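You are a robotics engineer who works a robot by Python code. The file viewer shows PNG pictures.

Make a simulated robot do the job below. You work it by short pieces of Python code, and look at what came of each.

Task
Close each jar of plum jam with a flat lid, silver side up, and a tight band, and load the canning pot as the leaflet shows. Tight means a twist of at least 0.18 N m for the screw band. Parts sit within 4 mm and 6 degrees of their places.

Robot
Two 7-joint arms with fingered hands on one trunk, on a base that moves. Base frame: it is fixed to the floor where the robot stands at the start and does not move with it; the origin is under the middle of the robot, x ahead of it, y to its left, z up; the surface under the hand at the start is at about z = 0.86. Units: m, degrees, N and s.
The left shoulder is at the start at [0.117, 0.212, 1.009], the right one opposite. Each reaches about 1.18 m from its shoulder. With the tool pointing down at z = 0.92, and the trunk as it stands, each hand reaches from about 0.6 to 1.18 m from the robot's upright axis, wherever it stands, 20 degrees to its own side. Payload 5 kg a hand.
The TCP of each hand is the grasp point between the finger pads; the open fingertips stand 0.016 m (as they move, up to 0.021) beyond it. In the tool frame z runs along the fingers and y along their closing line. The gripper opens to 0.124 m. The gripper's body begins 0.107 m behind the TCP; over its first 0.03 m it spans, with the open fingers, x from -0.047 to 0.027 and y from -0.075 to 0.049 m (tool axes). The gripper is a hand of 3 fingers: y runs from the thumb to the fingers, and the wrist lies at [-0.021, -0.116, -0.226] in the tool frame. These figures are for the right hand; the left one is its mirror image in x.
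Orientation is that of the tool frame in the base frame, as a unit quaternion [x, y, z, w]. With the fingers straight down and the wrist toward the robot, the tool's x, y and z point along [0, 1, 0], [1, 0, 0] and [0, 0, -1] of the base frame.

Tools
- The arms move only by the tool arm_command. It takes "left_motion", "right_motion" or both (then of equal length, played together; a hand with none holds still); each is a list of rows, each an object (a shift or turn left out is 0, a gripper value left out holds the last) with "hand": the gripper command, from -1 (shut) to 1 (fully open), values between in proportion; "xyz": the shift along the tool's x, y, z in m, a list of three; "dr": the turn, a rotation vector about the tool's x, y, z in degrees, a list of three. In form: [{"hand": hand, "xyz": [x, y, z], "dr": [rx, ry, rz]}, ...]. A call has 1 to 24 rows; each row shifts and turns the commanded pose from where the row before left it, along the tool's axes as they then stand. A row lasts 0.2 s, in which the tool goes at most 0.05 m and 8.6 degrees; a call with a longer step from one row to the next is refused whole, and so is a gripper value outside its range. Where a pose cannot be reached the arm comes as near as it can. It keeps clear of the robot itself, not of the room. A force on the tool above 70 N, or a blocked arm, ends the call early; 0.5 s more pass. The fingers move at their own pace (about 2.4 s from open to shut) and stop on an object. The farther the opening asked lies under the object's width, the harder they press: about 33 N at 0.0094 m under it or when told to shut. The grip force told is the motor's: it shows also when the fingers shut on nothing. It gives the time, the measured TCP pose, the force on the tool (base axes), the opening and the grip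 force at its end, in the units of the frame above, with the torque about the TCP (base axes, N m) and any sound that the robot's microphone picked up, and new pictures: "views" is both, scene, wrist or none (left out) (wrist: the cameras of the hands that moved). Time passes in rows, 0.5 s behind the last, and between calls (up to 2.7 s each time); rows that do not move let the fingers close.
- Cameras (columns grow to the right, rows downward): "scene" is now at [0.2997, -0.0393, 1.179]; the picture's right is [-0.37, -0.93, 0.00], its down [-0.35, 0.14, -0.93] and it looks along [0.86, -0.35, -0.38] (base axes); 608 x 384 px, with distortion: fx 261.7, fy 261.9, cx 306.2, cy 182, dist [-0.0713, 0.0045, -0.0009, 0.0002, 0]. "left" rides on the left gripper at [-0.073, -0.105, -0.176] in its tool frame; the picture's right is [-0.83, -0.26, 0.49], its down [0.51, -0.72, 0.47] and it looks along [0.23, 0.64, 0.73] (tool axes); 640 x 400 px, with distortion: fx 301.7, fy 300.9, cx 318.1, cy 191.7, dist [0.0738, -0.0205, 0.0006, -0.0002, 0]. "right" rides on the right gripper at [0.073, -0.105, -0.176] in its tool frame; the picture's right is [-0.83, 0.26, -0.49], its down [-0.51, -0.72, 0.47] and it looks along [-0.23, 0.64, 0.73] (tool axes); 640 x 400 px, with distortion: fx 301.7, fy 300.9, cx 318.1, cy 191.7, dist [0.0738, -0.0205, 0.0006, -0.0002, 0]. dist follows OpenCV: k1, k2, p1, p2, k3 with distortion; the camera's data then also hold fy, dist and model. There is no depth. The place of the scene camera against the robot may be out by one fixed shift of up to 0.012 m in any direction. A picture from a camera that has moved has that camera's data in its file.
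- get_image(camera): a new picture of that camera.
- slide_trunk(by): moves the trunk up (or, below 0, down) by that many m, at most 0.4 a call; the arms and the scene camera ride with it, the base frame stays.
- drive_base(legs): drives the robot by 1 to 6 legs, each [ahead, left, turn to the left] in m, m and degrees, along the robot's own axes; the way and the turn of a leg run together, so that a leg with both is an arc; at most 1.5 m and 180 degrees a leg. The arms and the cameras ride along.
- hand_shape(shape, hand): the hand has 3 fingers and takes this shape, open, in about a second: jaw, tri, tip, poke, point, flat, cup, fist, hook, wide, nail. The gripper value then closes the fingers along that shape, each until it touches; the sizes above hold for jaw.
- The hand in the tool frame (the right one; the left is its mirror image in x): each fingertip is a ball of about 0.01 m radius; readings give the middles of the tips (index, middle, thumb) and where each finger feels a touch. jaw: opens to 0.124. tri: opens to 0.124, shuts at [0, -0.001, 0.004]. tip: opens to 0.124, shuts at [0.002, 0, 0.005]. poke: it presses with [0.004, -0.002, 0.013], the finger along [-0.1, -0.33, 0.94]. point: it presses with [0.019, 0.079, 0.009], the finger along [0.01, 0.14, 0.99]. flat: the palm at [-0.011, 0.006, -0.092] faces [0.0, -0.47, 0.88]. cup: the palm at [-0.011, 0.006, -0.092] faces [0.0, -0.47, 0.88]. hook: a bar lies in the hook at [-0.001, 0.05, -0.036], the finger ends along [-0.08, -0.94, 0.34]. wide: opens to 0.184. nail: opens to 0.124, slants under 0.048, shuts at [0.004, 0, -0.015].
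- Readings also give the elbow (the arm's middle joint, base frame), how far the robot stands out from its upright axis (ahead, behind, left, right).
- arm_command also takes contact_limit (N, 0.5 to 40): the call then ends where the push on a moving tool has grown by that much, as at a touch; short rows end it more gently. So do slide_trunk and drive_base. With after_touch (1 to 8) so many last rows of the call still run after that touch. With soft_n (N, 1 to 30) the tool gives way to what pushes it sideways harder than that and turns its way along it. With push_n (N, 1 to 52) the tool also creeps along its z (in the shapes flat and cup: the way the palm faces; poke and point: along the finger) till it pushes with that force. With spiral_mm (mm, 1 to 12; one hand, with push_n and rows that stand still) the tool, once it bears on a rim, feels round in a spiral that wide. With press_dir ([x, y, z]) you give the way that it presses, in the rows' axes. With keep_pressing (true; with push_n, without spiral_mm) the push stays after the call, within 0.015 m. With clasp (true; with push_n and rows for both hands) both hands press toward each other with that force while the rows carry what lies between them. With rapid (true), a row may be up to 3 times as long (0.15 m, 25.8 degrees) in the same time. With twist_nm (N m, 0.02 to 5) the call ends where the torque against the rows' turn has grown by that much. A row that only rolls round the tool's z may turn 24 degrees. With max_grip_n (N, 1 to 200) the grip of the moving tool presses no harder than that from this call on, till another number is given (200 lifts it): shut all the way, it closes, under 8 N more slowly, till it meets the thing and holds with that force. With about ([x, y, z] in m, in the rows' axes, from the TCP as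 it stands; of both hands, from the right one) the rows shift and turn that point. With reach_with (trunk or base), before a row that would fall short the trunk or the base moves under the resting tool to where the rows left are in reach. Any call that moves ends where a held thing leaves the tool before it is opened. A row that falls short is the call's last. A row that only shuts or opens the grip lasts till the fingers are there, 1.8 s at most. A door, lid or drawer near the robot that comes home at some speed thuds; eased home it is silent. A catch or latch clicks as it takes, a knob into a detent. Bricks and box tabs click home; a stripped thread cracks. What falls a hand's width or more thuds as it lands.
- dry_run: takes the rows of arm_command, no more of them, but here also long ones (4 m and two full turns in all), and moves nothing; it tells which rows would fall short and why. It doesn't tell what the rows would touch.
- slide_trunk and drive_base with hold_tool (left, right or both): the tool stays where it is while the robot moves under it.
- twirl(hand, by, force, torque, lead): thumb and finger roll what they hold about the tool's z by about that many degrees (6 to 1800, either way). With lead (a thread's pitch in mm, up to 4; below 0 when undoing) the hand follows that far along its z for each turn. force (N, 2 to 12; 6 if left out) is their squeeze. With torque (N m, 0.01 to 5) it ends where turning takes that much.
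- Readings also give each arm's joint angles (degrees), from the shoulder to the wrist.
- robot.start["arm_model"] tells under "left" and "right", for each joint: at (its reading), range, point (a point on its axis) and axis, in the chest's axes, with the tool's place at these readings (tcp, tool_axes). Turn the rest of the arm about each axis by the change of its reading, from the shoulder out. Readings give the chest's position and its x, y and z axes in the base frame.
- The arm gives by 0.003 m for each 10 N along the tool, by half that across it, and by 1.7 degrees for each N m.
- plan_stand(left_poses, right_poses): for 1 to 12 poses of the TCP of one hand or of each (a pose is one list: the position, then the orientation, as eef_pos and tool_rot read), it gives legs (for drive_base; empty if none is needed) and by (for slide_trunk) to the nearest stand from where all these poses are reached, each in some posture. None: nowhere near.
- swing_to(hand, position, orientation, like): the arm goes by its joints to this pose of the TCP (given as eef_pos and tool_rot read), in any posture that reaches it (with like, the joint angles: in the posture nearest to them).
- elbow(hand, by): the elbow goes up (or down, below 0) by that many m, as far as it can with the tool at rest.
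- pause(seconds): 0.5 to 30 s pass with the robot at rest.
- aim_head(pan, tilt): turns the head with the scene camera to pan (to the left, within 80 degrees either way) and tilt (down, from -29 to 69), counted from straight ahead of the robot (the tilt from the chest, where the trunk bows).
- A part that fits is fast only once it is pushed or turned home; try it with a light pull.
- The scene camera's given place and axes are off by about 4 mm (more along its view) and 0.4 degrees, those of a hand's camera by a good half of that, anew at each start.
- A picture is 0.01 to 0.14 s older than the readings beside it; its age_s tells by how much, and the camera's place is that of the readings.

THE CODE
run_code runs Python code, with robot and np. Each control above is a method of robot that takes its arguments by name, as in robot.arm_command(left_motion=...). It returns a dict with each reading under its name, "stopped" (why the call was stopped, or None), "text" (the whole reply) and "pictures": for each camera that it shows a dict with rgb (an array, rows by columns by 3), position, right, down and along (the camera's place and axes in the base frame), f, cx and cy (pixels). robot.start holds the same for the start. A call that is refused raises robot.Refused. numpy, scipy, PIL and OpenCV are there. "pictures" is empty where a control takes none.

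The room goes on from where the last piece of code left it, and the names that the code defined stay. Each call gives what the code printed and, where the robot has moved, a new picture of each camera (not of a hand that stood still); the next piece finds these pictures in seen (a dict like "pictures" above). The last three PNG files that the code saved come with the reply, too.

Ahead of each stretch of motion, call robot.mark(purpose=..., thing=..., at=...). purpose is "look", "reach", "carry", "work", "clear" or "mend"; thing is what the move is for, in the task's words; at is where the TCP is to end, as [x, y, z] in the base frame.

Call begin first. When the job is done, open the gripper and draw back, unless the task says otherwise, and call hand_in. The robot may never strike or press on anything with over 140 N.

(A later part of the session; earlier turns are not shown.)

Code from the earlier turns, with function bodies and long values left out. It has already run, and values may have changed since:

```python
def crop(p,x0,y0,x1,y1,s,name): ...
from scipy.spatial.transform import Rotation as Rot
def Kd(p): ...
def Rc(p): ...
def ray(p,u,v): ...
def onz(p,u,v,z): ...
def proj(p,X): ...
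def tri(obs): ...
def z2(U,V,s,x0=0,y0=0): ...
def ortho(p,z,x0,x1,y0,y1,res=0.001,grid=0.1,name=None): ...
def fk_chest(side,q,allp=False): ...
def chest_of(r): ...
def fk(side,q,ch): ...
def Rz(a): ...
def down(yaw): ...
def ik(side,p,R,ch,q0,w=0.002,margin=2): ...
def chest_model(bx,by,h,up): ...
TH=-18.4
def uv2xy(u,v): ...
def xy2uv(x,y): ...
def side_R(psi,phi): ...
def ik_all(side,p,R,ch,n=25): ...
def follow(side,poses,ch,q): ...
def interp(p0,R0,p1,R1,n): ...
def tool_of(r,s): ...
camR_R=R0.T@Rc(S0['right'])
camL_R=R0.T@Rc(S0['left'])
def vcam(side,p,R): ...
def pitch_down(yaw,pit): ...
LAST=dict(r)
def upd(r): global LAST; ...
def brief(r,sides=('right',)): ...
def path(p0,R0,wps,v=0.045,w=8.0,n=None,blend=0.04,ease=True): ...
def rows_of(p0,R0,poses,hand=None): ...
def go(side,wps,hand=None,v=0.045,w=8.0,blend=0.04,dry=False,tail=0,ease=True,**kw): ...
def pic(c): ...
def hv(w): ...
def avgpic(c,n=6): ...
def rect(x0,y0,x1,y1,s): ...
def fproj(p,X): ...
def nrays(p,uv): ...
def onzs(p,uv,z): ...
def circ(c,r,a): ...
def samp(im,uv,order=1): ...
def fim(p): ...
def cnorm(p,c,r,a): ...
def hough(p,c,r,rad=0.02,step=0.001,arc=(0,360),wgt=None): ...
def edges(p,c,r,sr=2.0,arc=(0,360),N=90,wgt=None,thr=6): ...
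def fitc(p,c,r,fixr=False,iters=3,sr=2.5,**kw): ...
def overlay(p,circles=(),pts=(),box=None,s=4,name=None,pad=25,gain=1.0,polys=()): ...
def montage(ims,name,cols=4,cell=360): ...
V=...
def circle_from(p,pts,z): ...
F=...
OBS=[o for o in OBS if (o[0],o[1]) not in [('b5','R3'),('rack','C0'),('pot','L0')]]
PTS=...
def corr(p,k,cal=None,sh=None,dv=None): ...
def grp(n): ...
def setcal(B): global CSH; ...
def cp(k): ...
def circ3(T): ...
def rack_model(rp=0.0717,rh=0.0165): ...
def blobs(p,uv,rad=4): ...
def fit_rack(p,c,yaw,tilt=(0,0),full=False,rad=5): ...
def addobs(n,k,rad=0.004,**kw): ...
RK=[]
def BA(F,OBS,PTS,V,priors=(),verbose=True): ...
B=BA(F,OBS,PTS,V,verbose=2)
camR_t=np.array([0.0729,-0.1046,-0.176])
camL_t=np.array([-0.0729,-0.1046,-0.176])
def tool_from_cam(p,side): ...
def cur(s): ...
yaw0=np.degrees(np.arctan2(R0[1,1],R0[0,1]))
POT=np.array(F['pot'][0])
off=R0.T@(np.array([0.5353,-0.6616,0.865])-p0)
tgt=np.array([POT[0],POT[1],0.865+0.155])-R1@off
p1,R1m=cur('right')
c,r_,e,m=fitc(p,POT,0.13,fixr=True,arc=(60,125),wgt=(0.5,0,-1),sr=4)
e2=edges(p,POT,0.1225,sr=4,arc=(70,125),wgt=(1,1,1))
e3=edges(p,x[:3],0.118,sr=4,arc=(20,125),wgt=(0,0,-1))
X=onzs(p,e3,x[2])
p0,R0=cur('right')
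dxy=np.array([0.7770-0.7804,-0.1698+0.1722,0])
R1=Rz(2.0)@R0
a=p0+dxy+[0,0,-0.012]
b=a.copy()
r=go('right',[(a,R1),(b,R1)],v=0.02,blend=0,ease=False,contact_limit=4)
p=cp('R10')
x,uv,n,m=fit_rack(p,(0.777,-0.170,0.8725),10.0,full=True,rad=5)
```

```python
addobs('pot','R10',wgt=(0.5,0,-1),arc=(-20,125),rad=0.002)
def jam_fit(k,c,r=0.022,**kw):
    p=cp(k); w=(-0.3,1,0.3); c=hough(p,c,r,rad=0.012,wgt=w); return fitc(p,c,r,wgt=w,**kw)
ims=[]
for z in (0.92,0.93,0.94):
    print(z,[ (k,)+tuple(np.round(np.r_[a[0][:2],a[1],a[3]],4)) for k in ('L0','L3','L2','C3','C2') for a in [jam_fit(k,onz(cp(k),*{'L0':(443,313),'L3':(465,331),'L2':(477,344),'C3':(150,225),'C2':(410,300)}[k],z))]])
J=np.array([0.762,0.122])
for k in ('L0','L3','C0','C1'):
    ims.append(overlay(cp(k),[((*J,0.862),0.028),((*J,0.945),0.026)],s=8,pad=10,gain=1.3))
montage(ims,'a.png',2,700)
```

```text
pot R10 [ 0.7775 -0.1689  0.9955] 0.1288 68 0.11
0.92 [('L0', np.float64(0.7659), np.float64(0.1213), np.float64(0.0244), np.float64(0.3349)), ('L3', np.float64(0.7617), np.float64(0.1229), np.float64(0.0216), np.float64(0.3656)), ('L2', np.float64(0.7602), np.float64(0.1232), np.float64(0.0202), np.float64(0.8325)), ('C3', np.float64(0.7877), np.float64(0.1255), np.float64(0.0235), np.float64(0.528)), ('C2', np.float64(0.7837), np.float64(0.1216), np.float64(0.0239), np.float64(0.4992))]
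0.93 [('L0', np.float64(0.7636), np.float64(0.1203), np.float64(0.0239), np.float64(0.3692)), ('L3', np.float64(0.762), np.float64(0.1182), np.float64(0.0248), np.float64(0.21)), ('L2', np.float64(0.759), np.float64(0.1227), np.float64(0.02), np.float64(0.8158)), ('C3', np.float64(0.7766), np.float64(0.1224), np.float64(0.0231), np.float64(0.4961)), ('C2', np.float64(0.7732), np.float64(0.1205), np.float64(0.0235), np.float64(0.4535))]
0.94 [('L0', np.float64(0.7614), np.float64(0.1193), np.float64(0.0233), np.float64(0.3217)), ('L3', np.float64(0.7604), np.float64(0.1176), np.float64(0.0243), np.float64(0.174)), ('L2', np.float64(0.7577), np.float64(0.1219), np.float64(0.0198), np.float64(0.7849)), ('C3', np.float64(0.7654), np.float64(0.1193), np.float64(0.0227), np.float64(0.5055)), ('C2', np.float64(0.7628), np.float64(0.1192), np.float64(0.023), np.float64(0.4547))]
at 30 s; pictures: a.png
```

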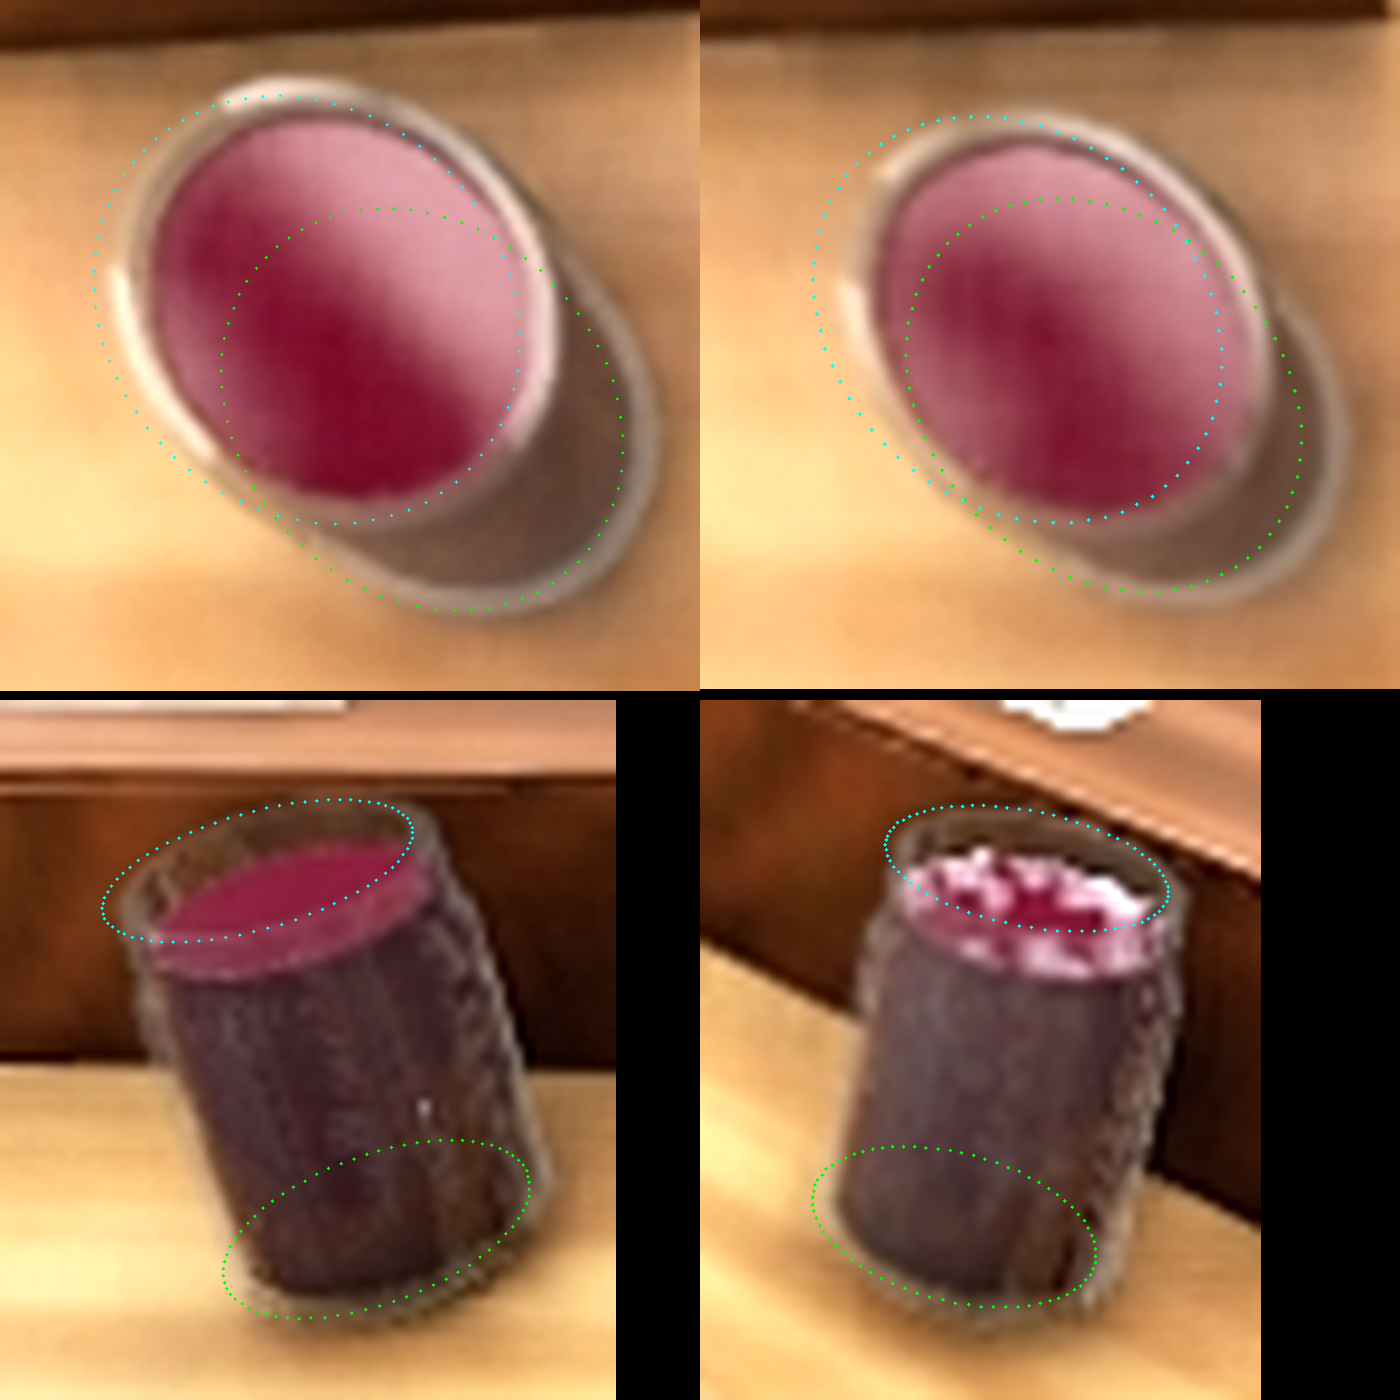

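```python
def go2(wl,wr,hl=None,hr=None,v=0.045,w=8.0,blend=0.04,dry=False,tail=0,vl=None,**kw):
    (pl,Rl),(pr,Rr)=cur('left'),cur('right')
    n=max(len(path(pl,Rl,wl,vl or v,w,blend=blend)),len(path(pr,Rr,wr,v,w,blend=blend)))
    a=rows_of(pl,Rl,path(pl,Rl,wl,vl or v,w,n=n,blend=blend),hl)+[{}]*tail; b=rows_of(pr,Rr,path(pr,Rr,wr,v,w,n=n,blend=blend),hr)+[{}]*tail
    if dry:
        print(n,'rows'); d=robot.dry_run(left_motion=a[:24],right_motion=b[:24]); print(d['text']); return d
    while a:
        r=upd(robot.arm_command(left_motion=a[:24],right_motion=b[:24],**kw)); a=a[24:]; b=b[24:]
        if r['stopped']: print('STOPPED',r['stopped']); break
    return r
JL1=np.array([0.7635,0.1175]); RL=side_R(TH-45,13); gL=np.r_[JL1,0.894]-RL@[0.0,0,0.004]
preL=gL-RL@[0,0,0.085]+[0,0,0.01]
pl,Rl=cur('left'); ch=chest_of(LAST)
wl=[(preL+[0,0.03,0.14],Rl@Rot.from_rotvec(0.85*Rot.from_matrix(Rl.T@RL).as_rotvec()).as_matrix()),(preL,RL)]
q,w_,el,log=follow('left',path(pl,Rl,wl),ch,LAST['left_joint angles'])
for a in log[::2]+[log[-1]]: print(a[0].round(),round(a[1],4),a[2].round(2))
Rlid=down(15); l2=np.array(F['l2'][0]); hov=l2+Rlid@[-0.02,-0.025,-0.085]
pr,Rr=cur('right')
wr=[(pr+[0,0,0.085],Rr),(hov+[0.02,0.03,0.11],Rlid),(hov,Rlid)]
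go2(wl,wr,dry=True);
```

```text
[ 135.   40.  -61.   95. -107.  101. -128.] 0.0 [0.46 0.49 1.26]
[ 125.   49.  -56.  106. -107.   90. -117.] 0.0 [0.42 0.55 1.19]
[ 113.   59.  -52.  115. -109.   74. -105.] 0.0 [0.36 0.61 1.13]
[  99.   68.  -49.  122. -114.   56.  -93.] 0.0 [0.28 0.65 1.1 ]
[  84.   75.  -48.  127. -129.   35.  -73.] 0.0001 [0.22 0.67 1.09]
[  66.   72.  -43.  126. -159.   26.  -48.] 0.0 [0.2  0.66 1.03]
[  44.   59.  -25.  124. -162.   24.  -57.] 0.0 [0.17 0.61 0.91]
[  44.   59.  -25.  124. -162.   24.  -57.] 0.0 [0.17 0.61 0.91]
13 rows
every row is in reach
left fingertips at the last pose, as now bent (base frame): [[0.787, 0.222, 0.934], [0.785, 0.226, 0.909], [0.658, 0.162, 0.925]]
right fingertips at the last pose, as now bent (base frame): [[0.674, -0.398, 0.959], [0.676, -0.423, 0.959], [0.642, -0.415, 0.96]]
at 30 s; pictures: scene
```

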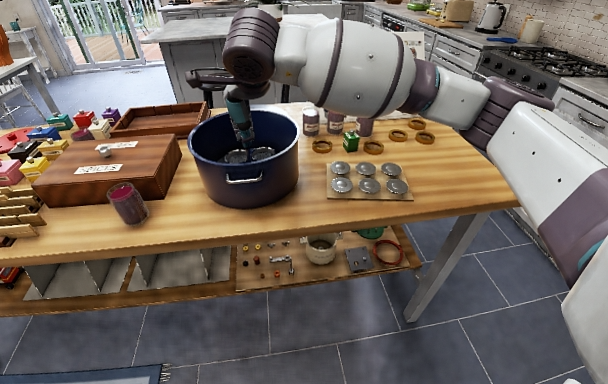

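```python
robot.mark(purpose="clear", thing="rack", at=[0.775,-0.167,0.977])
r=upd(robot.arm_command(right_motion=[{'xyz':[0,0,0.001],'dr':[0,0,1.7]},{'hand':hv(0.066)}])); brief(r)
V['R11']=avgpic('right',3); x,uv,n,m=fit_rack(cp('R11'),(0.777,-0.170,0.8735),11.0,full=True,rad=5); print(x[:3].round(4),np.degrees(x[3:6]).round(2),n,m)
RK.append(('D','R11',uv,[x[0],x[1],x[5]])) if False else None
RACK=x.copy()
pr,Rr=cur('right'); wr=[(pr+[0,0,0.095],Rr),(hov+[0.02,0.03,0.11],Rlid),(hov,Rlid)]
robot.mark(purpose="reach", thing="flat lid (right hand) and jar of plum jam (left hand)", at=hov.tolist())
r=go2(wl,wr,hl=hv(0.082),hr=None); brief(r,('right','left')); print(hov,cur('right')[0],preL,cur('left')[0])
V['R12']=avgpic('right',3); V['L12']=avgpic('left',3); V['C12']=avgpic('scene',3)
```

```text
t 32.5 stopped: None
  right [ 0.7749 -0.1669  0.9761] yaw -8.8 tilt 0.6 F [-0.4, -0.7, 0.7] T [0.04, 0.01, 0.02] w 0.0653 gf 0.0
     tips [[0.008, 0.043, 0.0059], [-0.0157, 0.0418, 0.0043], [0.0001, -0.044, 0.0044]] q [111.5, 47.2, -70.4, 112.0, -127.1, 89.9, -112.1] elb [0.4313, -0.5416, 1.0998]
  | right joints allow a turn about the tool's z of: [300.0, -50.0]
[ 0.7768 -0.1686  0.8746] [ 0.17  0.06 12.32] 19 0.05883600755961993
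t 35.9 stopped: None
  right [ 0.6624 -0.4133  0.9599] yaw 15.0 tilt 0.2 F [0.4, -0.5, -1.1] T [0.02, -0.02, -0.03] w 0.0654 gf 0.0
     tips [[0.008, 0.043, 0.0059], [-0.0157, 0.0418, 0.0043], [0.0001, -0.044, 0.0044]] q [100.3, 83.3, -62.6, 118.6, -103.4, 61.2, -157.3] elb [0.1728, -0.6818, 1.1394]
  left [0.7255 0.1976 0.9254] yaw 26.6 tilt 76.8 F [-0.6, -0.3, -0.3] T [-0.01, -0.04, -0.02] w 0.0827 gf 0.0
     tips [[-0.0076, 0.0517, 0.0048], [0.0147, 0.05, 0.005], [0.0002, -0.0521, 0.004]] q [45.1, 59.9, -25.9, 124.0, -163.2, 24.3, -54.7] elb [0.1733, 0.6182, 0.9184]
  | left joints allow a turn about the tool's z of: [140.0, -360.0]
  | right joints allow a turn about the tool's z of: [340.0, -10.0]
[ 0.66189565 -0.41171973  0.96445648] [ 0.66247111 -0.41082546  0.95962629] [0.72467081 0.1950401  0.92402064] [0.72590461 0.19831073 0.92543072]
at 36 s; pictures: scene, right, left
```

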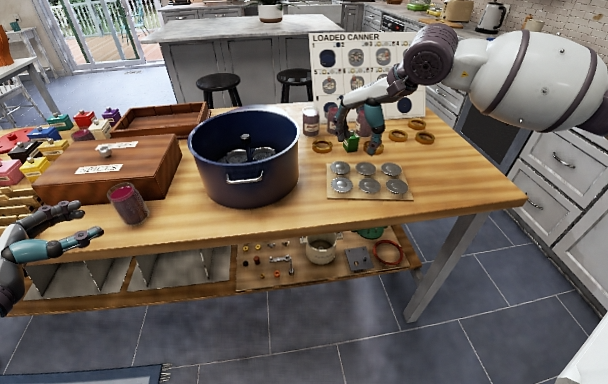

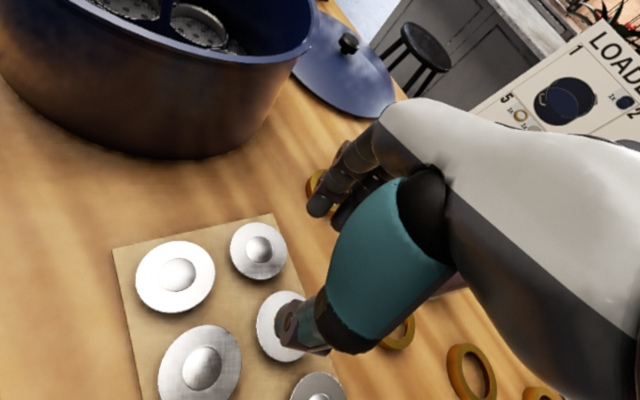

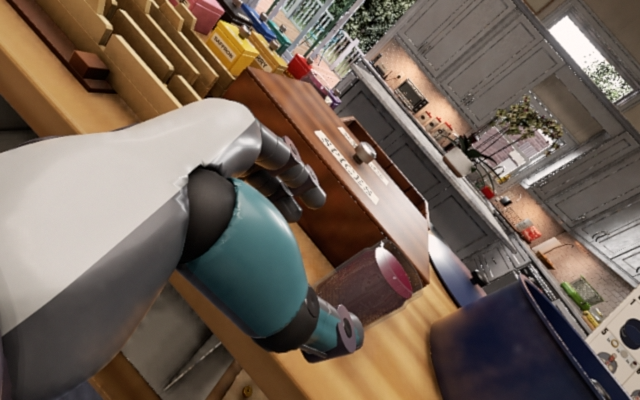

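```python
for n_ in ('l1','l2','l3'): addobs(n_,'R12')
addobs('b3','R12',wgt=None)
p=cp('R12')
overlay(p,[(F[n][0],0.027) for n in ('l1','l2','l3','l4')],s=5,box=(100,190,370,400),name='a.png')
overlay(cp('L12'),[((*JL1,0.860),0.029),((*JL1,0.943),0.027),((*JL1,0.936),0.0235)],s=8,box=(290,200,450,360),gain=1.5,name='b.png')
crop(V['C12'],0,150,200,330,6,'c.png');
```

```text
l1 R12 [ 0.6217 -0.3492  0.8795] 0.027 90 0.04
l2 R12 [ 0.6817 -0.3843  0.8795] 0.027 78 0.11
l3 R12 [ 0.5873 -0.4075  0.8795] 0.0268 58 0.08
b3 R12 [ 0.7485 -0.6556  0.8734] 0.0208 69 0.21
at 36 s; pictures: a.png, b.png, c.png
```

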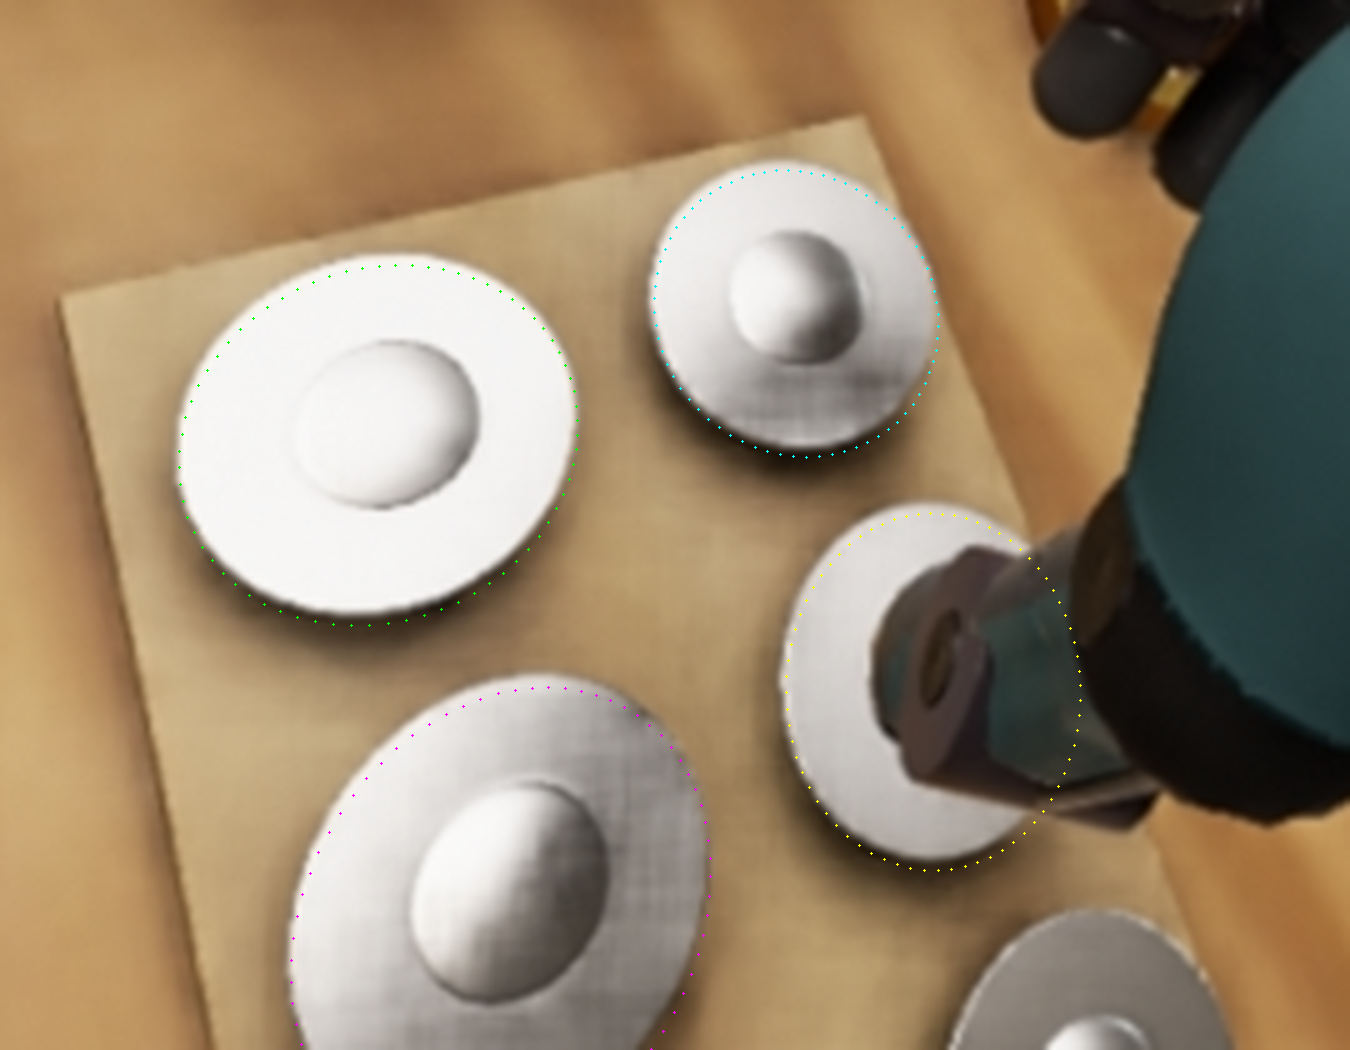

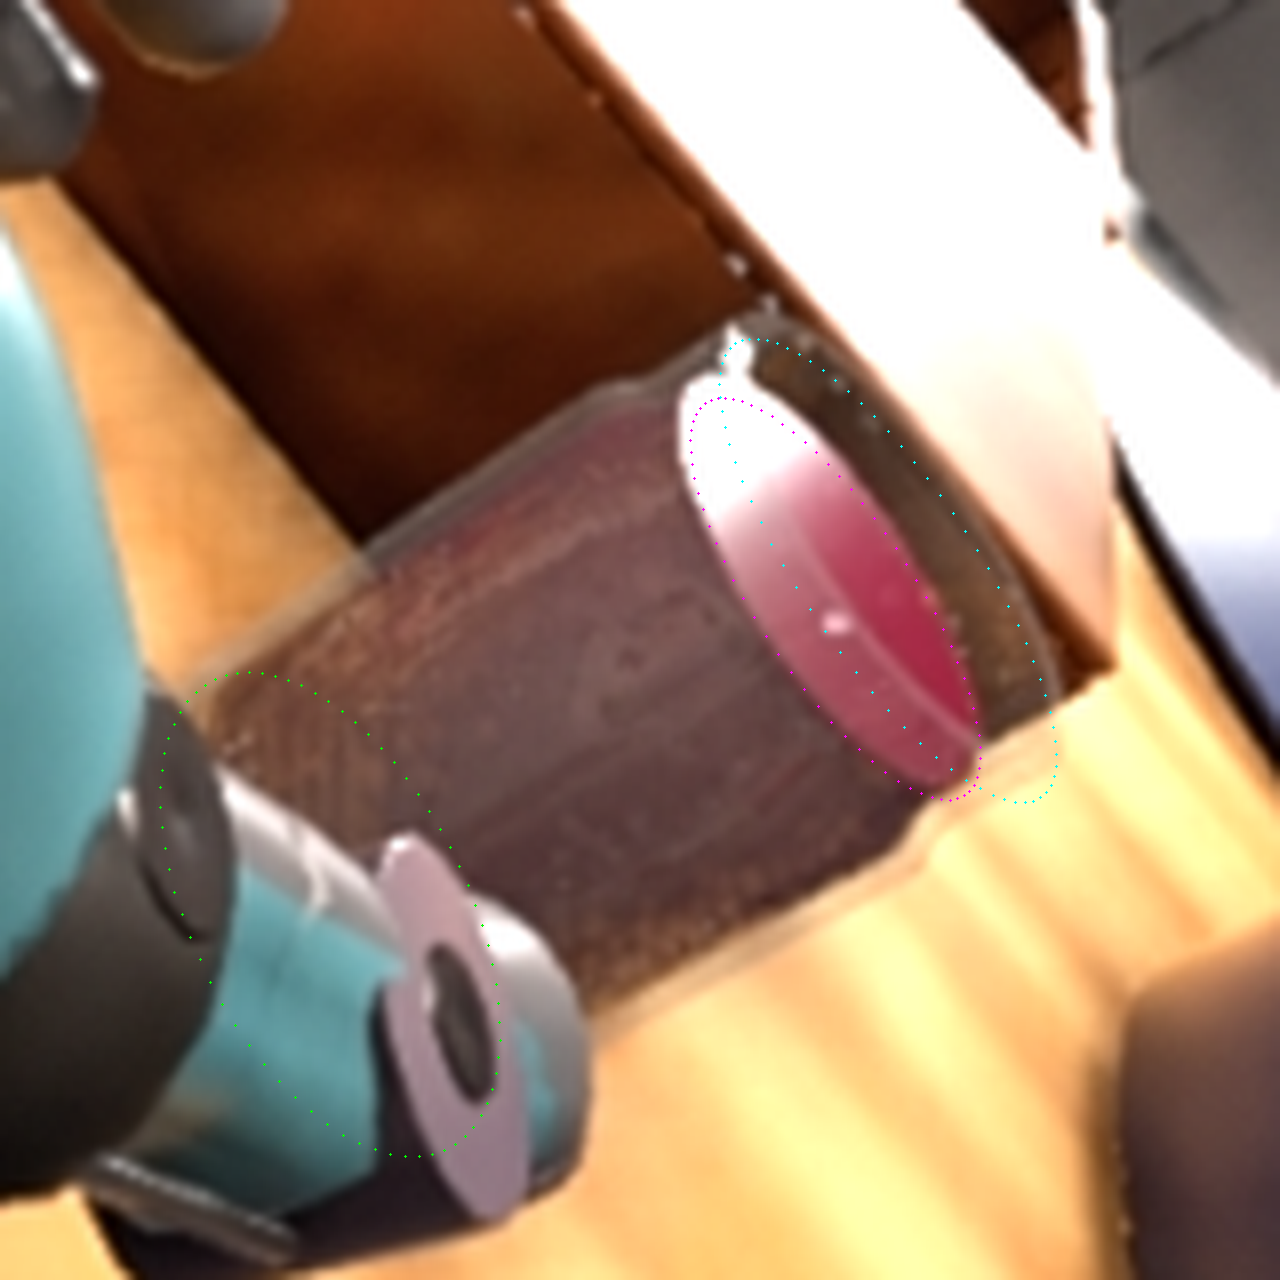

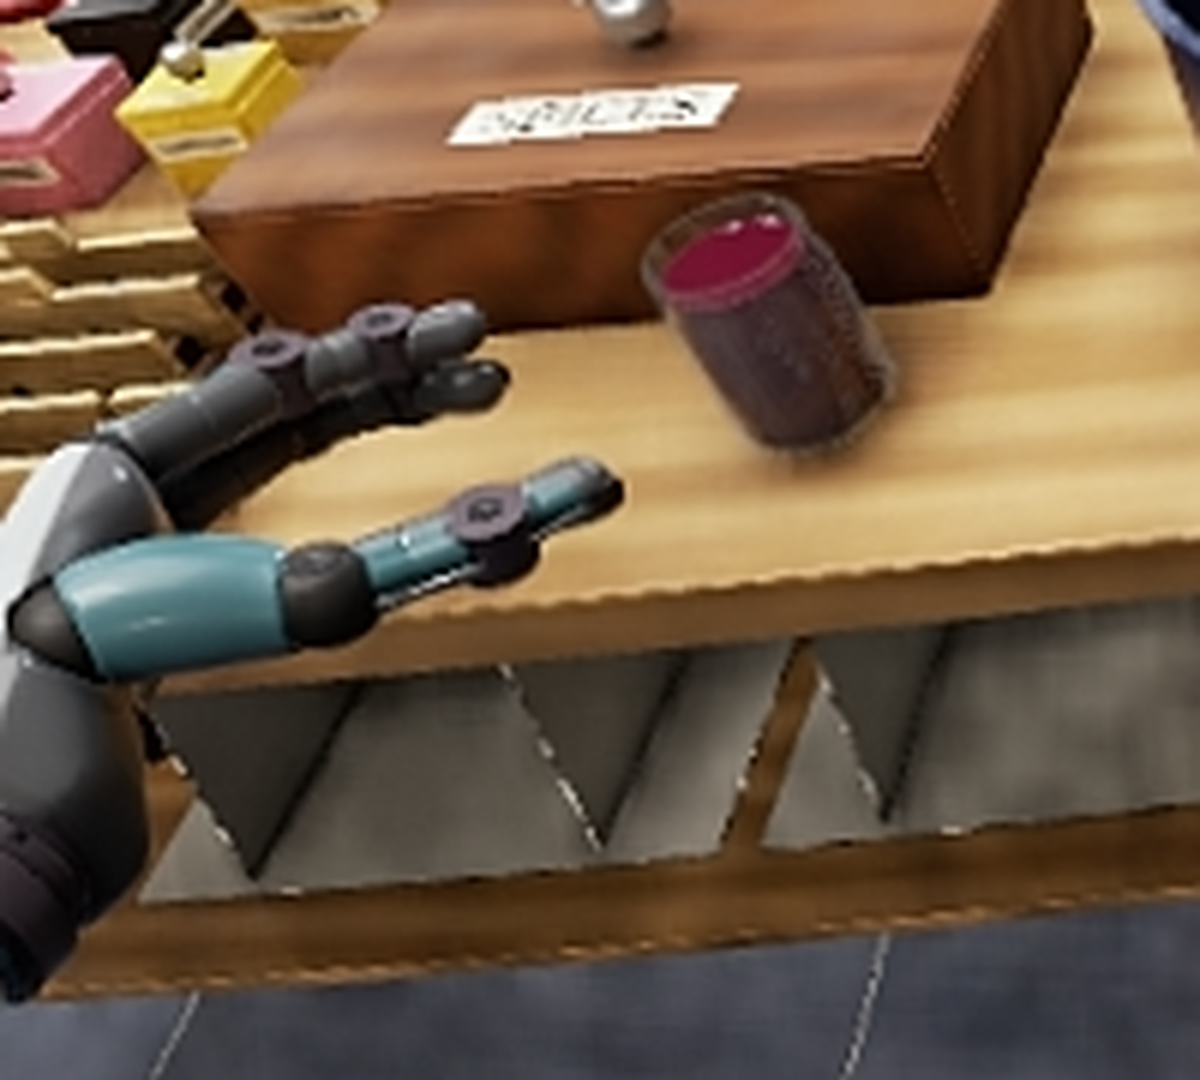

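```python
F['jam1']=((0.7635,0.1185,0.935),0.0235,(-0.3,1,0.3))
addobs('jam1','L0'); addobs('jam1','L3')
addobs('jam1','L12',wgt=(-1,0,-0.5))
addobs('jam1','C12',wgt=(-1,0.5,-0.5)); addobs('jam1','C0',wgt=(-1,0.5,-0.5))
crop(V['L12'],400,180,480,320,8,'a.png')
crop(V['L12'],200,50,300,120,8,'b.png')
overlay(cp('L12'),[(POT,0.13),(F['jam1'][0],0.0235)],[q for o in OBS if o[0]=='jam1' and o[1]=='L12' for q in o[2]],s=4,box=(340,200,640,400),gain=1.5,name='c.png');
print(fproj(cp('L12'),B['pboxtb']))
```

```text
jam1 L0 [0.764  0.1192 0.935 ] 0.0248 71 0.2
jam1 L3 [0.7612 0.1179 0.935 ] 0.0246 73 0.18
jam1 L12 [0.768  0.1158 0.935 ] 0.025 76 0.3
jam1 C12 [0.7622 0.1185 0.935 ] 0.025 64 0.46
jam1 C0 [0.7632 0.1191 0.935 ] 0.0248 64 0.38
[427.75628055 224.00512546]
at 36 s; pictures: a.png, b.png, c.png
```

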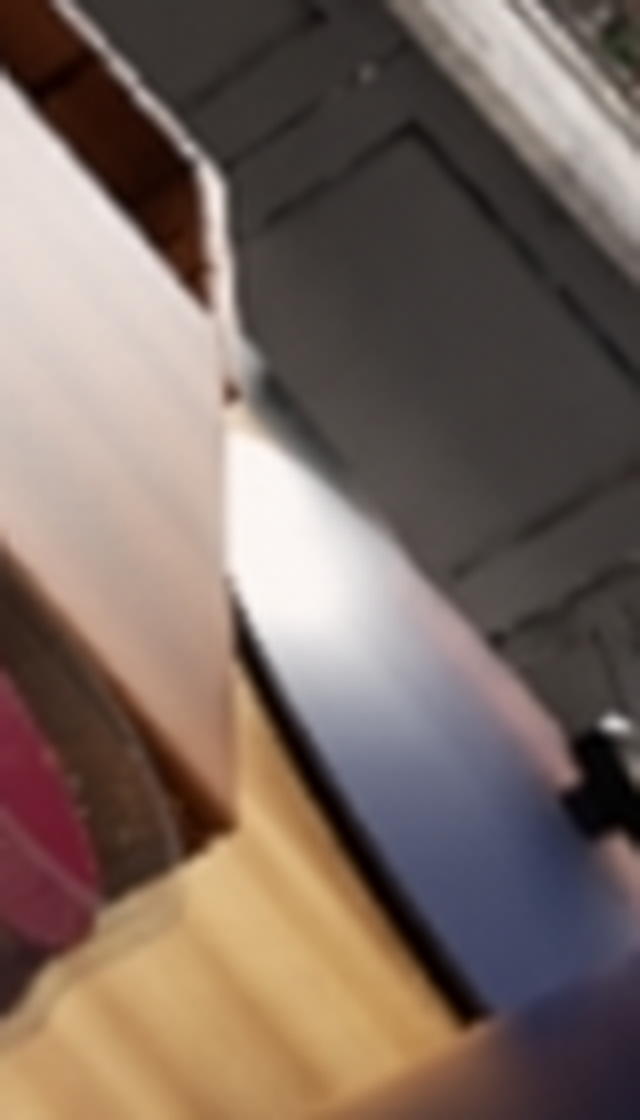

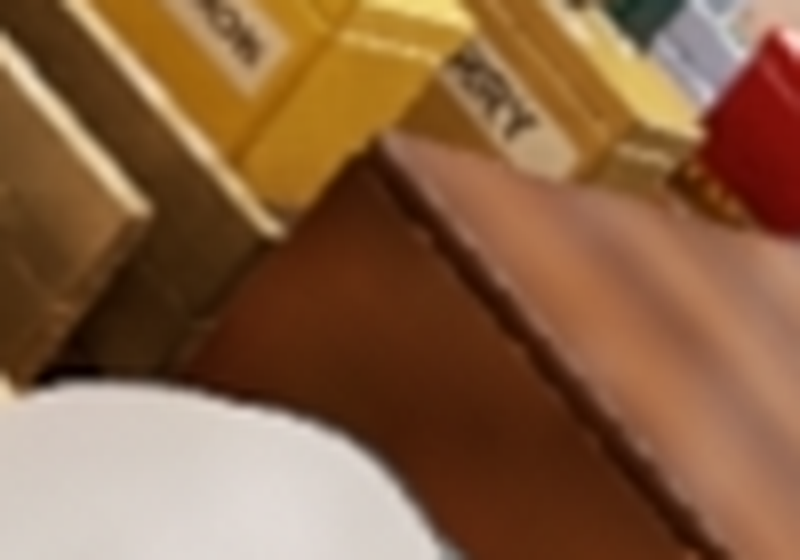

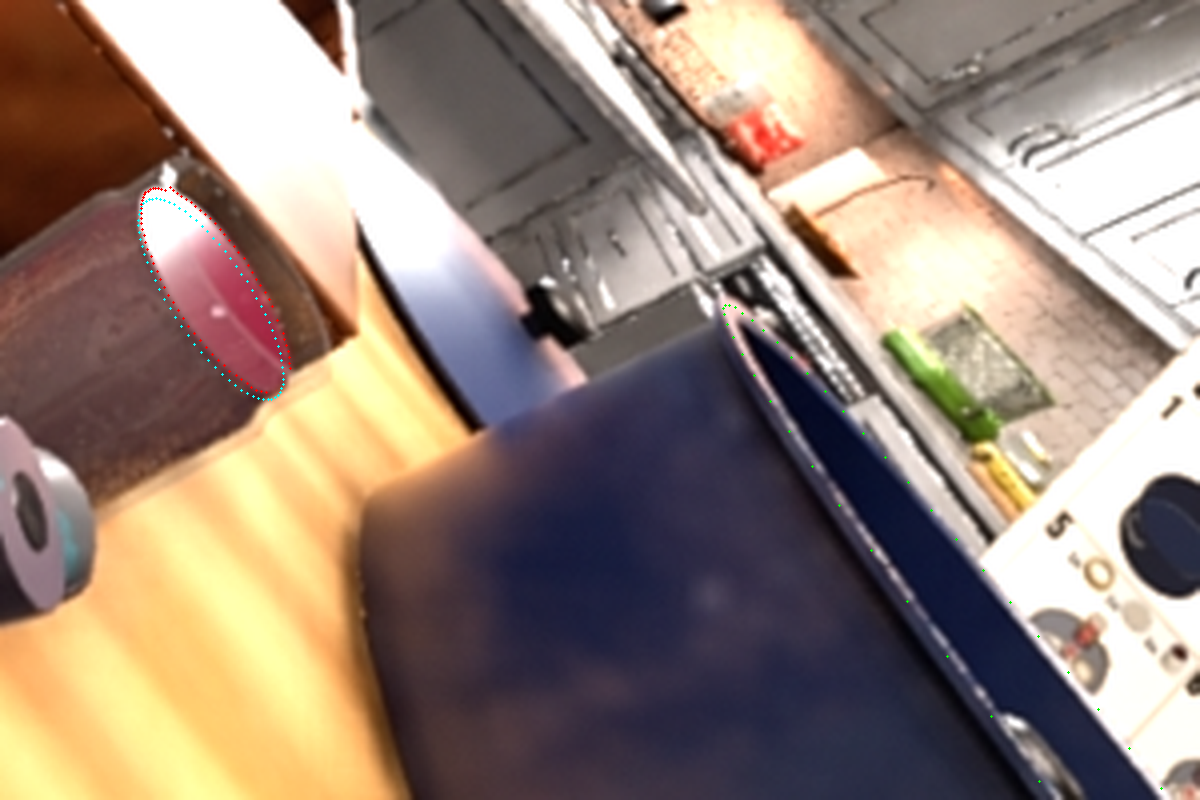

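```python
PTS['boxtf']=[('L12',z2(238,826,8,400,180)),('C12',z2(925,159,6,0,150)),('C0',z2(994,481,6,0,130)),('R0',z2(36,155,2.4)),('L0',z2(1154,629,2.4)),('L2',z2(1210,900,4.5,230,110))]
PTS['boxtl']=[('L12',z2(386,131,8,200,50)),('C12',z2(190,211,6,0,150)),('C0',z2(185,476,6,0,130)),('L2',z2(555,917,4.5,230,110))]
PTS['board'].append(('R12',z2(58,297,5,100,190)))
PTS['board2']=[('R12',z2(864,116,5,100,190)),('R0',z2(619,626,2.4)),('R2',z2(646,897,3))]
B=BA(F,OBS,PTS,V,verbose=1); print({k:(B[k]*1000).round(1) for k in ('vR12','vL12','vR10','vR9')})
```

```text
calR [2.7 3.1 3.  3.2 1.8 3.7] +- [0.8 0.8 0.7 0.6 0.7 0.7]
calL [-4.8 -4.7 -3.9  1.   0.6  0.7] +- [1.3 1.5 1.3 1.1 0.8 1.1]
calC [-9.3 -3.1 -0.8  0.9  1.2 -3.5] +- [2.  1.8 1.3 2.1 2.3 1.3]
sh [-9.3 -2.  -3.5] +- [1.6 1.8 2.3]
pot [ 776.8 -169. ] +- [0.7 0.5]
potlid [1066.9 -272.3] +- [1.1 0.7]
rack [ 512.  -693.4] +- [0.6 0.7]
b1 [ 808.2 -405.2] +- [0.8 0.5]
b3 [ 747.6 -657.4] +- [0.8 0.7]
b4 [ 775.2 -773.7] +- [0.8 0.9]
b5 [ 696.1 -727.6] +- [0.7 0.8]
b6 [1278.2  298.8] +- [1.4 1.1]
l1 [ 620.3 -349.9] +- [0.6 0.5]
l2 [ 680.4 -385. ] +- [0.6 0.5]
l3 [ 586.  -408.3] +- [0.5 0.5]
l4 [ 646.3 -443.5] +- [0.6 0.5]
jam1 [761.4 119.6] +- [0.9 0.7]
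gb [872.9  21.6] +- [1.1 0.1]
gjam1 [936.3  24.4] +- [0.7 0.2]
gl [879.3  27. ] +- [1.  0.1]
gpot [994.8 130.1] +- [0.9 0.2]
gpotlid [868.4 130.3] +- [1.1 0.3]
grack [866.9 119.1] +- [1.4 0.4]
pboxc [795.1  53.2 862.6] +- [1.  0.7 1.3]
pboxtb [971.7 -13.7 935.8] +- [1.3 0.8 1.3]
pboard [ 608.7 -300.9  864.2] +- [0.7 0.6 1.7]
pboxtf [795.4  53.  934.2] +- [1.  0.8 0.9]
pboxtl [899.9 327.7 936.1] +- [1.8 1.1 1.1]
pboard2 [ 727.4 -371.3  868.4] +- [1.9 0.8 3.2]
rkpar [868.8  70.7  17. ] +- [1.1 0.2 0. ]
rkA [ 511.9 -693.3  444.2] +- [0.5 0.6 1.1]
rkB [ 534.2 -660.   444.8] +- [0.5 0.6 1.1]
rkC [ 535.4 -660.8  437.5] +- [0.5 0.6 1.2]
[('pot', 'L3', 0.49), ('b3', 'R12', 0.51), ('boxc', 'R2', [0.3, 0.7]), ('boxc', 'L0', [-0.0, -0.6]), ('boxc', 'C1', [-0.5, -0.2]), ('boxtb', 'R2', [-0.2, -0.5]), ('boxtb', 'L0', [-0.3, -0.8]), ('boxtb', 'C1', [0.8, 0.2]), ('board', 'R0', [-0.3, -1.0]), ('board', 'R2', [-0.5, 0.1]), ('board', 'C0', [-0.1, -0.5]), ('board', 'R12', [0.1, 0.6]), ('boxtf', 'L12', [-0.0, 1.9]), ('boxtf', 'C0', [-0.8, 0.0]), ('boxtf', 'L0', [-1.0, -1.0]), ('boxtf', 'L2', [0.6, 0.5]), ('boxtl', 'C12', [-0.4, 0.5]), ('boxtl', 'C0', [-0.3, -0.9])] 211.5966978732812
{'vR12': array([-0.2,  0.1, -0.3, -0.5, -1. ,  0.2]), 'vL12': array([ 0. ,  0.1, -0. , -0. , -0. , -0. ]), 'vR10': array([-0. ,  0. ,  0. , -0.3,  0.3,  0.1]), 'vR9': array([-0.1, -0.1,  0. ,  0.4, -0.3,  0. ])}
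at 36 s; pictures: none, as the robot has not moved
```

```python
setcal(B); POT=np.array(F['pot'][0]); RP=B['rkpar'][1]; RH=B['rkpar'][2]
def see(side,key=None,n=3):
    p=avgpic(side,n)
    if key: V[key]=p
    return corr(p,side[0].upper() if side!='scene' else 'C')
def find(p,c,r,wgt,rad=0.006,**kw):
    c=hough(p,c,r,rad=rad,step=0.0005 if rad<0.012 else 0.001,wgt=wgt,arc=kw.get('arc',(0,360))); return fitc(p,c,r,wgt=wgt,sr=2,**kw)
c,r_,e,m=find(cp('R12'),F['l2'][0],0.027,(0,0,-1)); print(c,r_,m); lid=c
c,r_,e,m=find(cp('L12'),F['jam1'][0],0.0245,(-1,0,-0.5)); print(c,r_,m)
JL1=np.array([0.7625,0.119])
gL=np.r_[JL1,0.895]-RL@[0.0,0.001,0.002]
gR=np.array([lid[0],lid[1],0.8797])-Rlid@[-0.002,0.001,0.005]
robot.mark(purpose="reach", thing="flat lid (right hand) and jar of plum jam (left hand)", at=gR.tolist())
r=go2([(gL,RL)],[(gR+[0,0,0.03],Rlid),(gR,Rlid)],v=0.025,blend=0.015); brief(r,('right','left')); print(gR,cur('right')[0],gL,cur('left')[0])
pR=see('right','R13'); pL=see('left','L13')
def intool(side,X): p,R=cur(side); return R.T@(np.array(X)-p)
c,r_,e,m=find(pR,lid,0.027,(0,0,-1),arc=(40,200),fixr=True); print('lid in tool',intool('right',c),r_,len(e),m)
a=overlay(pR,[(c,0.027)],e,s=6,pad=30)
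c,r_,e,m=find(pL,F['jam1'][0],0.0245,(-1,0,-0.5)); print('jam',c,intool('left',[c[0],c[1],0.895]),r_,len(e),m)
b=overlay(pL,[(c,0.0245)],e,s=5,pad=50); montage([a,b],'a.png',2,700)
```

```text
[ 0.68083378 -0.38395252  0.87934433] 0.027077537172557918 0.11266699771119229
[0.76137944 0.11953479 0.93630437] 0.024389996225164533 0.2420759286781704
t 37.4 stopped: None
  right [ 0.6764 -0.3851  0.8888] yaw 14.8 tilt 0.3 F [-0.6, 0.4, -0.3] T [-0.01, 0.0, -0.03] w 0.0654 gf 0.0
     tips [[0.008, 0.043, 0.0059], [-0.0157, 0.0418, 0.0043], [0.0001, -0.044, 0.0044]] q [95.9, 79.6, -66.2, 118.3, -111.8, 56.5, -152.1] elb [0.1983, -0.6761, 1.119]
  left [0.7577 0.1171 0.8973] yaw 26.6 tilt 76.8 F [0.2, 0.2, -0.6] T [0.01, -0.03, -0.01] w 0.0827 gf 0.0
     tips [[-0.0076, 0.0517, 0.0048], [0.0147, 0.05, 0.005], [0.0002, -0.0521, 0.004]] q [46.5, 41.0, -24.5, 119.9, -159.8, 32.4, -73.3] elb [0.2087, 0.5163, 0.8077]
  | left joints allow a turn about the tool's z of: [140.0, -320.0]
  | right joints allow a turn about the tool's z of: [330.0, -10.0]
[ 0.67935022 -0.38227949  0.8847    ] [ 0.67664833 -0.38540066  0.88860739] [0.76073328 0.12029472 0.8954499 ] [0.75826289 0.11608563 0.89600739]
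lid in tool [-0.00193802  0.00284782  0.00926587] 0.027 64 0.10449112804766791
jam [0.76305336 0.11774388 0.93630437] [0.00083408 0.00502389 0.00088208] 0.024192206973897817 90 0.2580318129343836
at 37 s; pictures: scene, right, left, a.png
```

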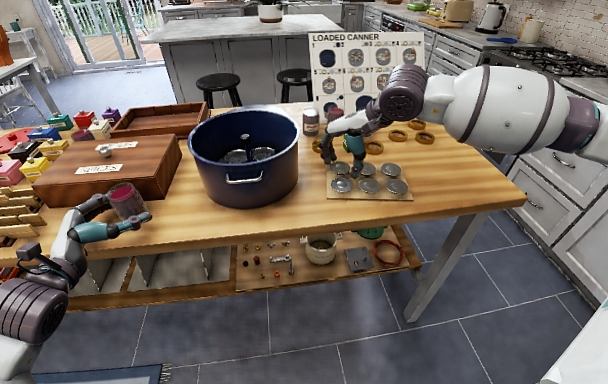

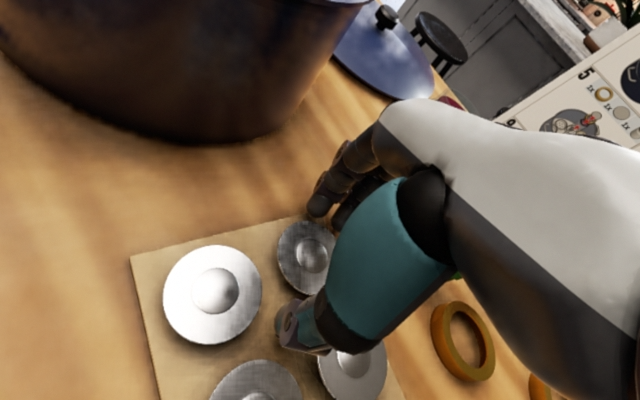

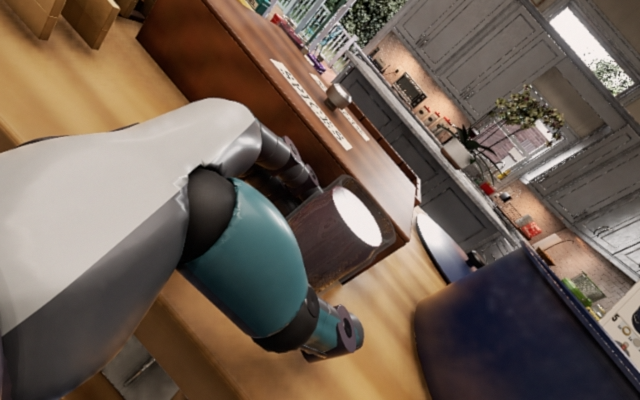

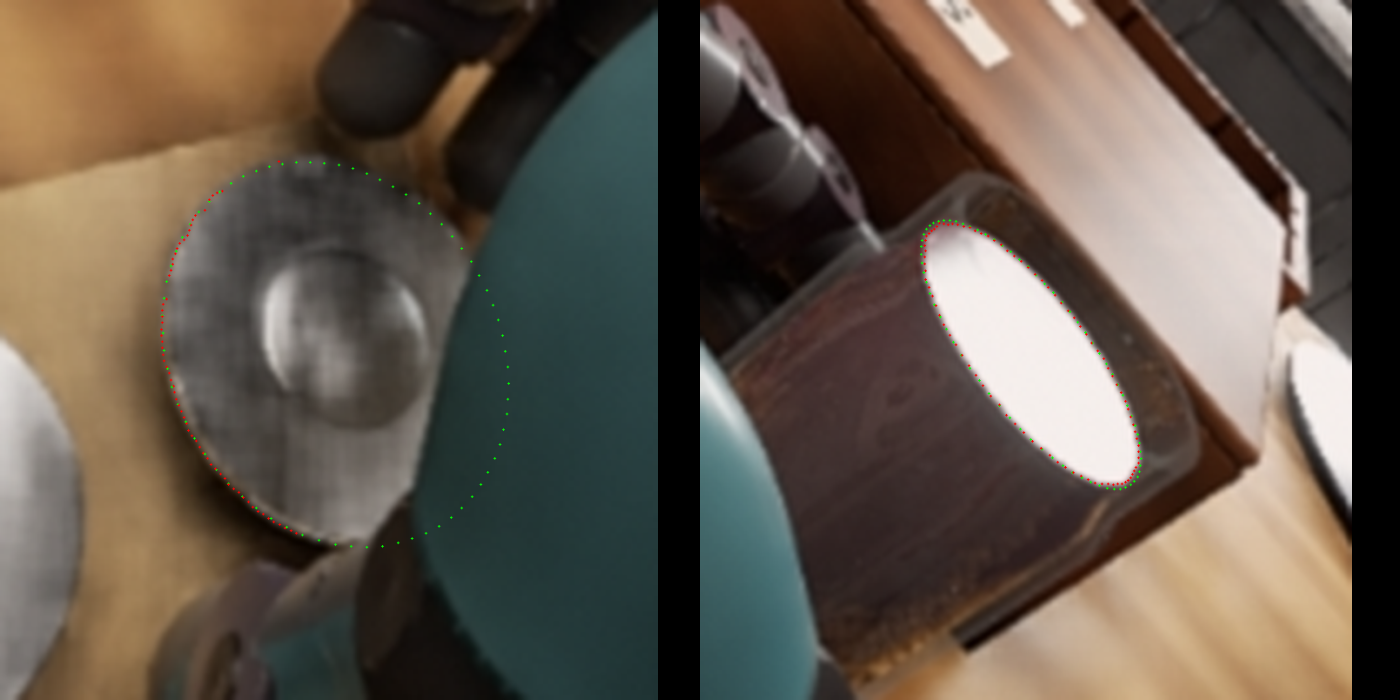

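```python
for i in range(2):
    r=upd(robot.pause(seconds=0.5)); print(r['clock'],r['right_eef_pos'],cur('right')[0].round(4),r['left_eef_pos'],cur('left')[0].round(4),r['chest position'],r['right_joint angles'],pic('scene')['position'])
```

```text
37.9 [0.6766, -0.3855, 0.8891] [ 0.6768 -0.3858  0.889 ] [0.7577, 0.1171, 0.8975] [0.7584 0.1162 0.8962] [0.0692, 0.0008, 1.1678] [95.9, 79.6, -66.2, 118.3, -111.7, 56.5, -152.2] [ 0.243  -0.0447  1.306 ]
38.4 [0.6766, -0.3855, 0.8891] [ 0.6769 -0.3858  0.8889] [0.7577, 0.1172, 0.8975] [0.7584 0.1162 0.8962] [0.0692, 0.0008, 1.1678] [95.9, 79.6, -66.2, 118.3, -111.7, 56.5, -152.2] [ 0.2431 -0.0447  1.3059]
at 38 s; pictures: scene
```

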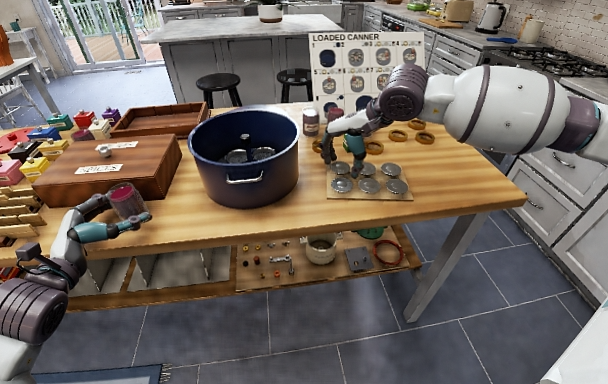

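```python
robot.mark(purpose="reach", thing="flat lid (right hand) and jar of plum jam (left hand)", at=gR.tolist())
a0,Ra=cur('right'); b0,Rb=cur('left')
r=upd(robot.arm_command(right_motion=[{'xyz':[0,0.0018,0.0038],'hand':hv(0.060)}],left_motion=[{'xyz':[0,0.004,-0.001],'hand':hv(0.068)}])); brief(r,('right','left'))
print('moved',Ra.T@(cur('right')[0]-a0),Rb.T@(cur('left')[0]-b0))
pR=see('right','R14'); pL=see('left','L14')
c,r_,e,m=find(pR,lid,0.027,(0,0,-1),arc=(40,200),fixr=True); print('lid in tool',intool('right',c),r_,len(e),m)
c,r_,e,m=find(pL,F['jam1'][0],0.0245,(-1,0,-0.5)); print('jam',c,intool('left',[c[0],c[1],0.895]),r_,len(e),m)
```

```text
t 39.0 stopped: None
  right [ 0.6788 -0.3837  0.8838] yaw 14.8 tilt 0.3 F [0.0, -0.7, -1.2] T [0.02, -0.01, 0.01] w 0.0591 gf 0.1
     tips [[0.0083, 0.0392, 0.0057], [-0.0147, 0.04, 0.0048], [0.0005, -0.0389, 0.004]] q [95.7, 79.3, -66.4, 118.0, -112.1, 56.3, -152.0] elb [0.2006, -0.6778, 1.1159]
  left [0.7609 0.1195 0.8962] yaw 26.6 tilt 76.8 F [0.0, 0.5, 0.2] T [-0.01, -0.04, 0.02] w 0.0758 gf 2.9
     tips [[-0.0084, 0.0468, 0.0051], [0.0148, 0.0451, 0.0048], [0.0005, -0.0478, 0.0041]] q [46.3, 40.3, -23.5, 119.3, -158.1, 32.5, -75.5] elb [0.2076, 0.5099, 0.8019]
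  | left joints allow a turn about the tool's z of: [140.0, -320.0]
  | right joints allow a turn about the tool's z of: [330.0, -10.0]
moved [0.00142388 0.0032284  0.00341552] [ 0.0007714   0.00440328 -0.00149029]
lid in tool [-0.00258811  0.00106927  0.00632696] 0.027 65 0.09475673779094432
jam [0.76198897 0.11841566 0.93630437] [ 0.00049241 -0.00018398  0.0013718 ] 0.02423088328355527 90 0.27362372407557445
at 39 s; pictures: scene, right, left
```

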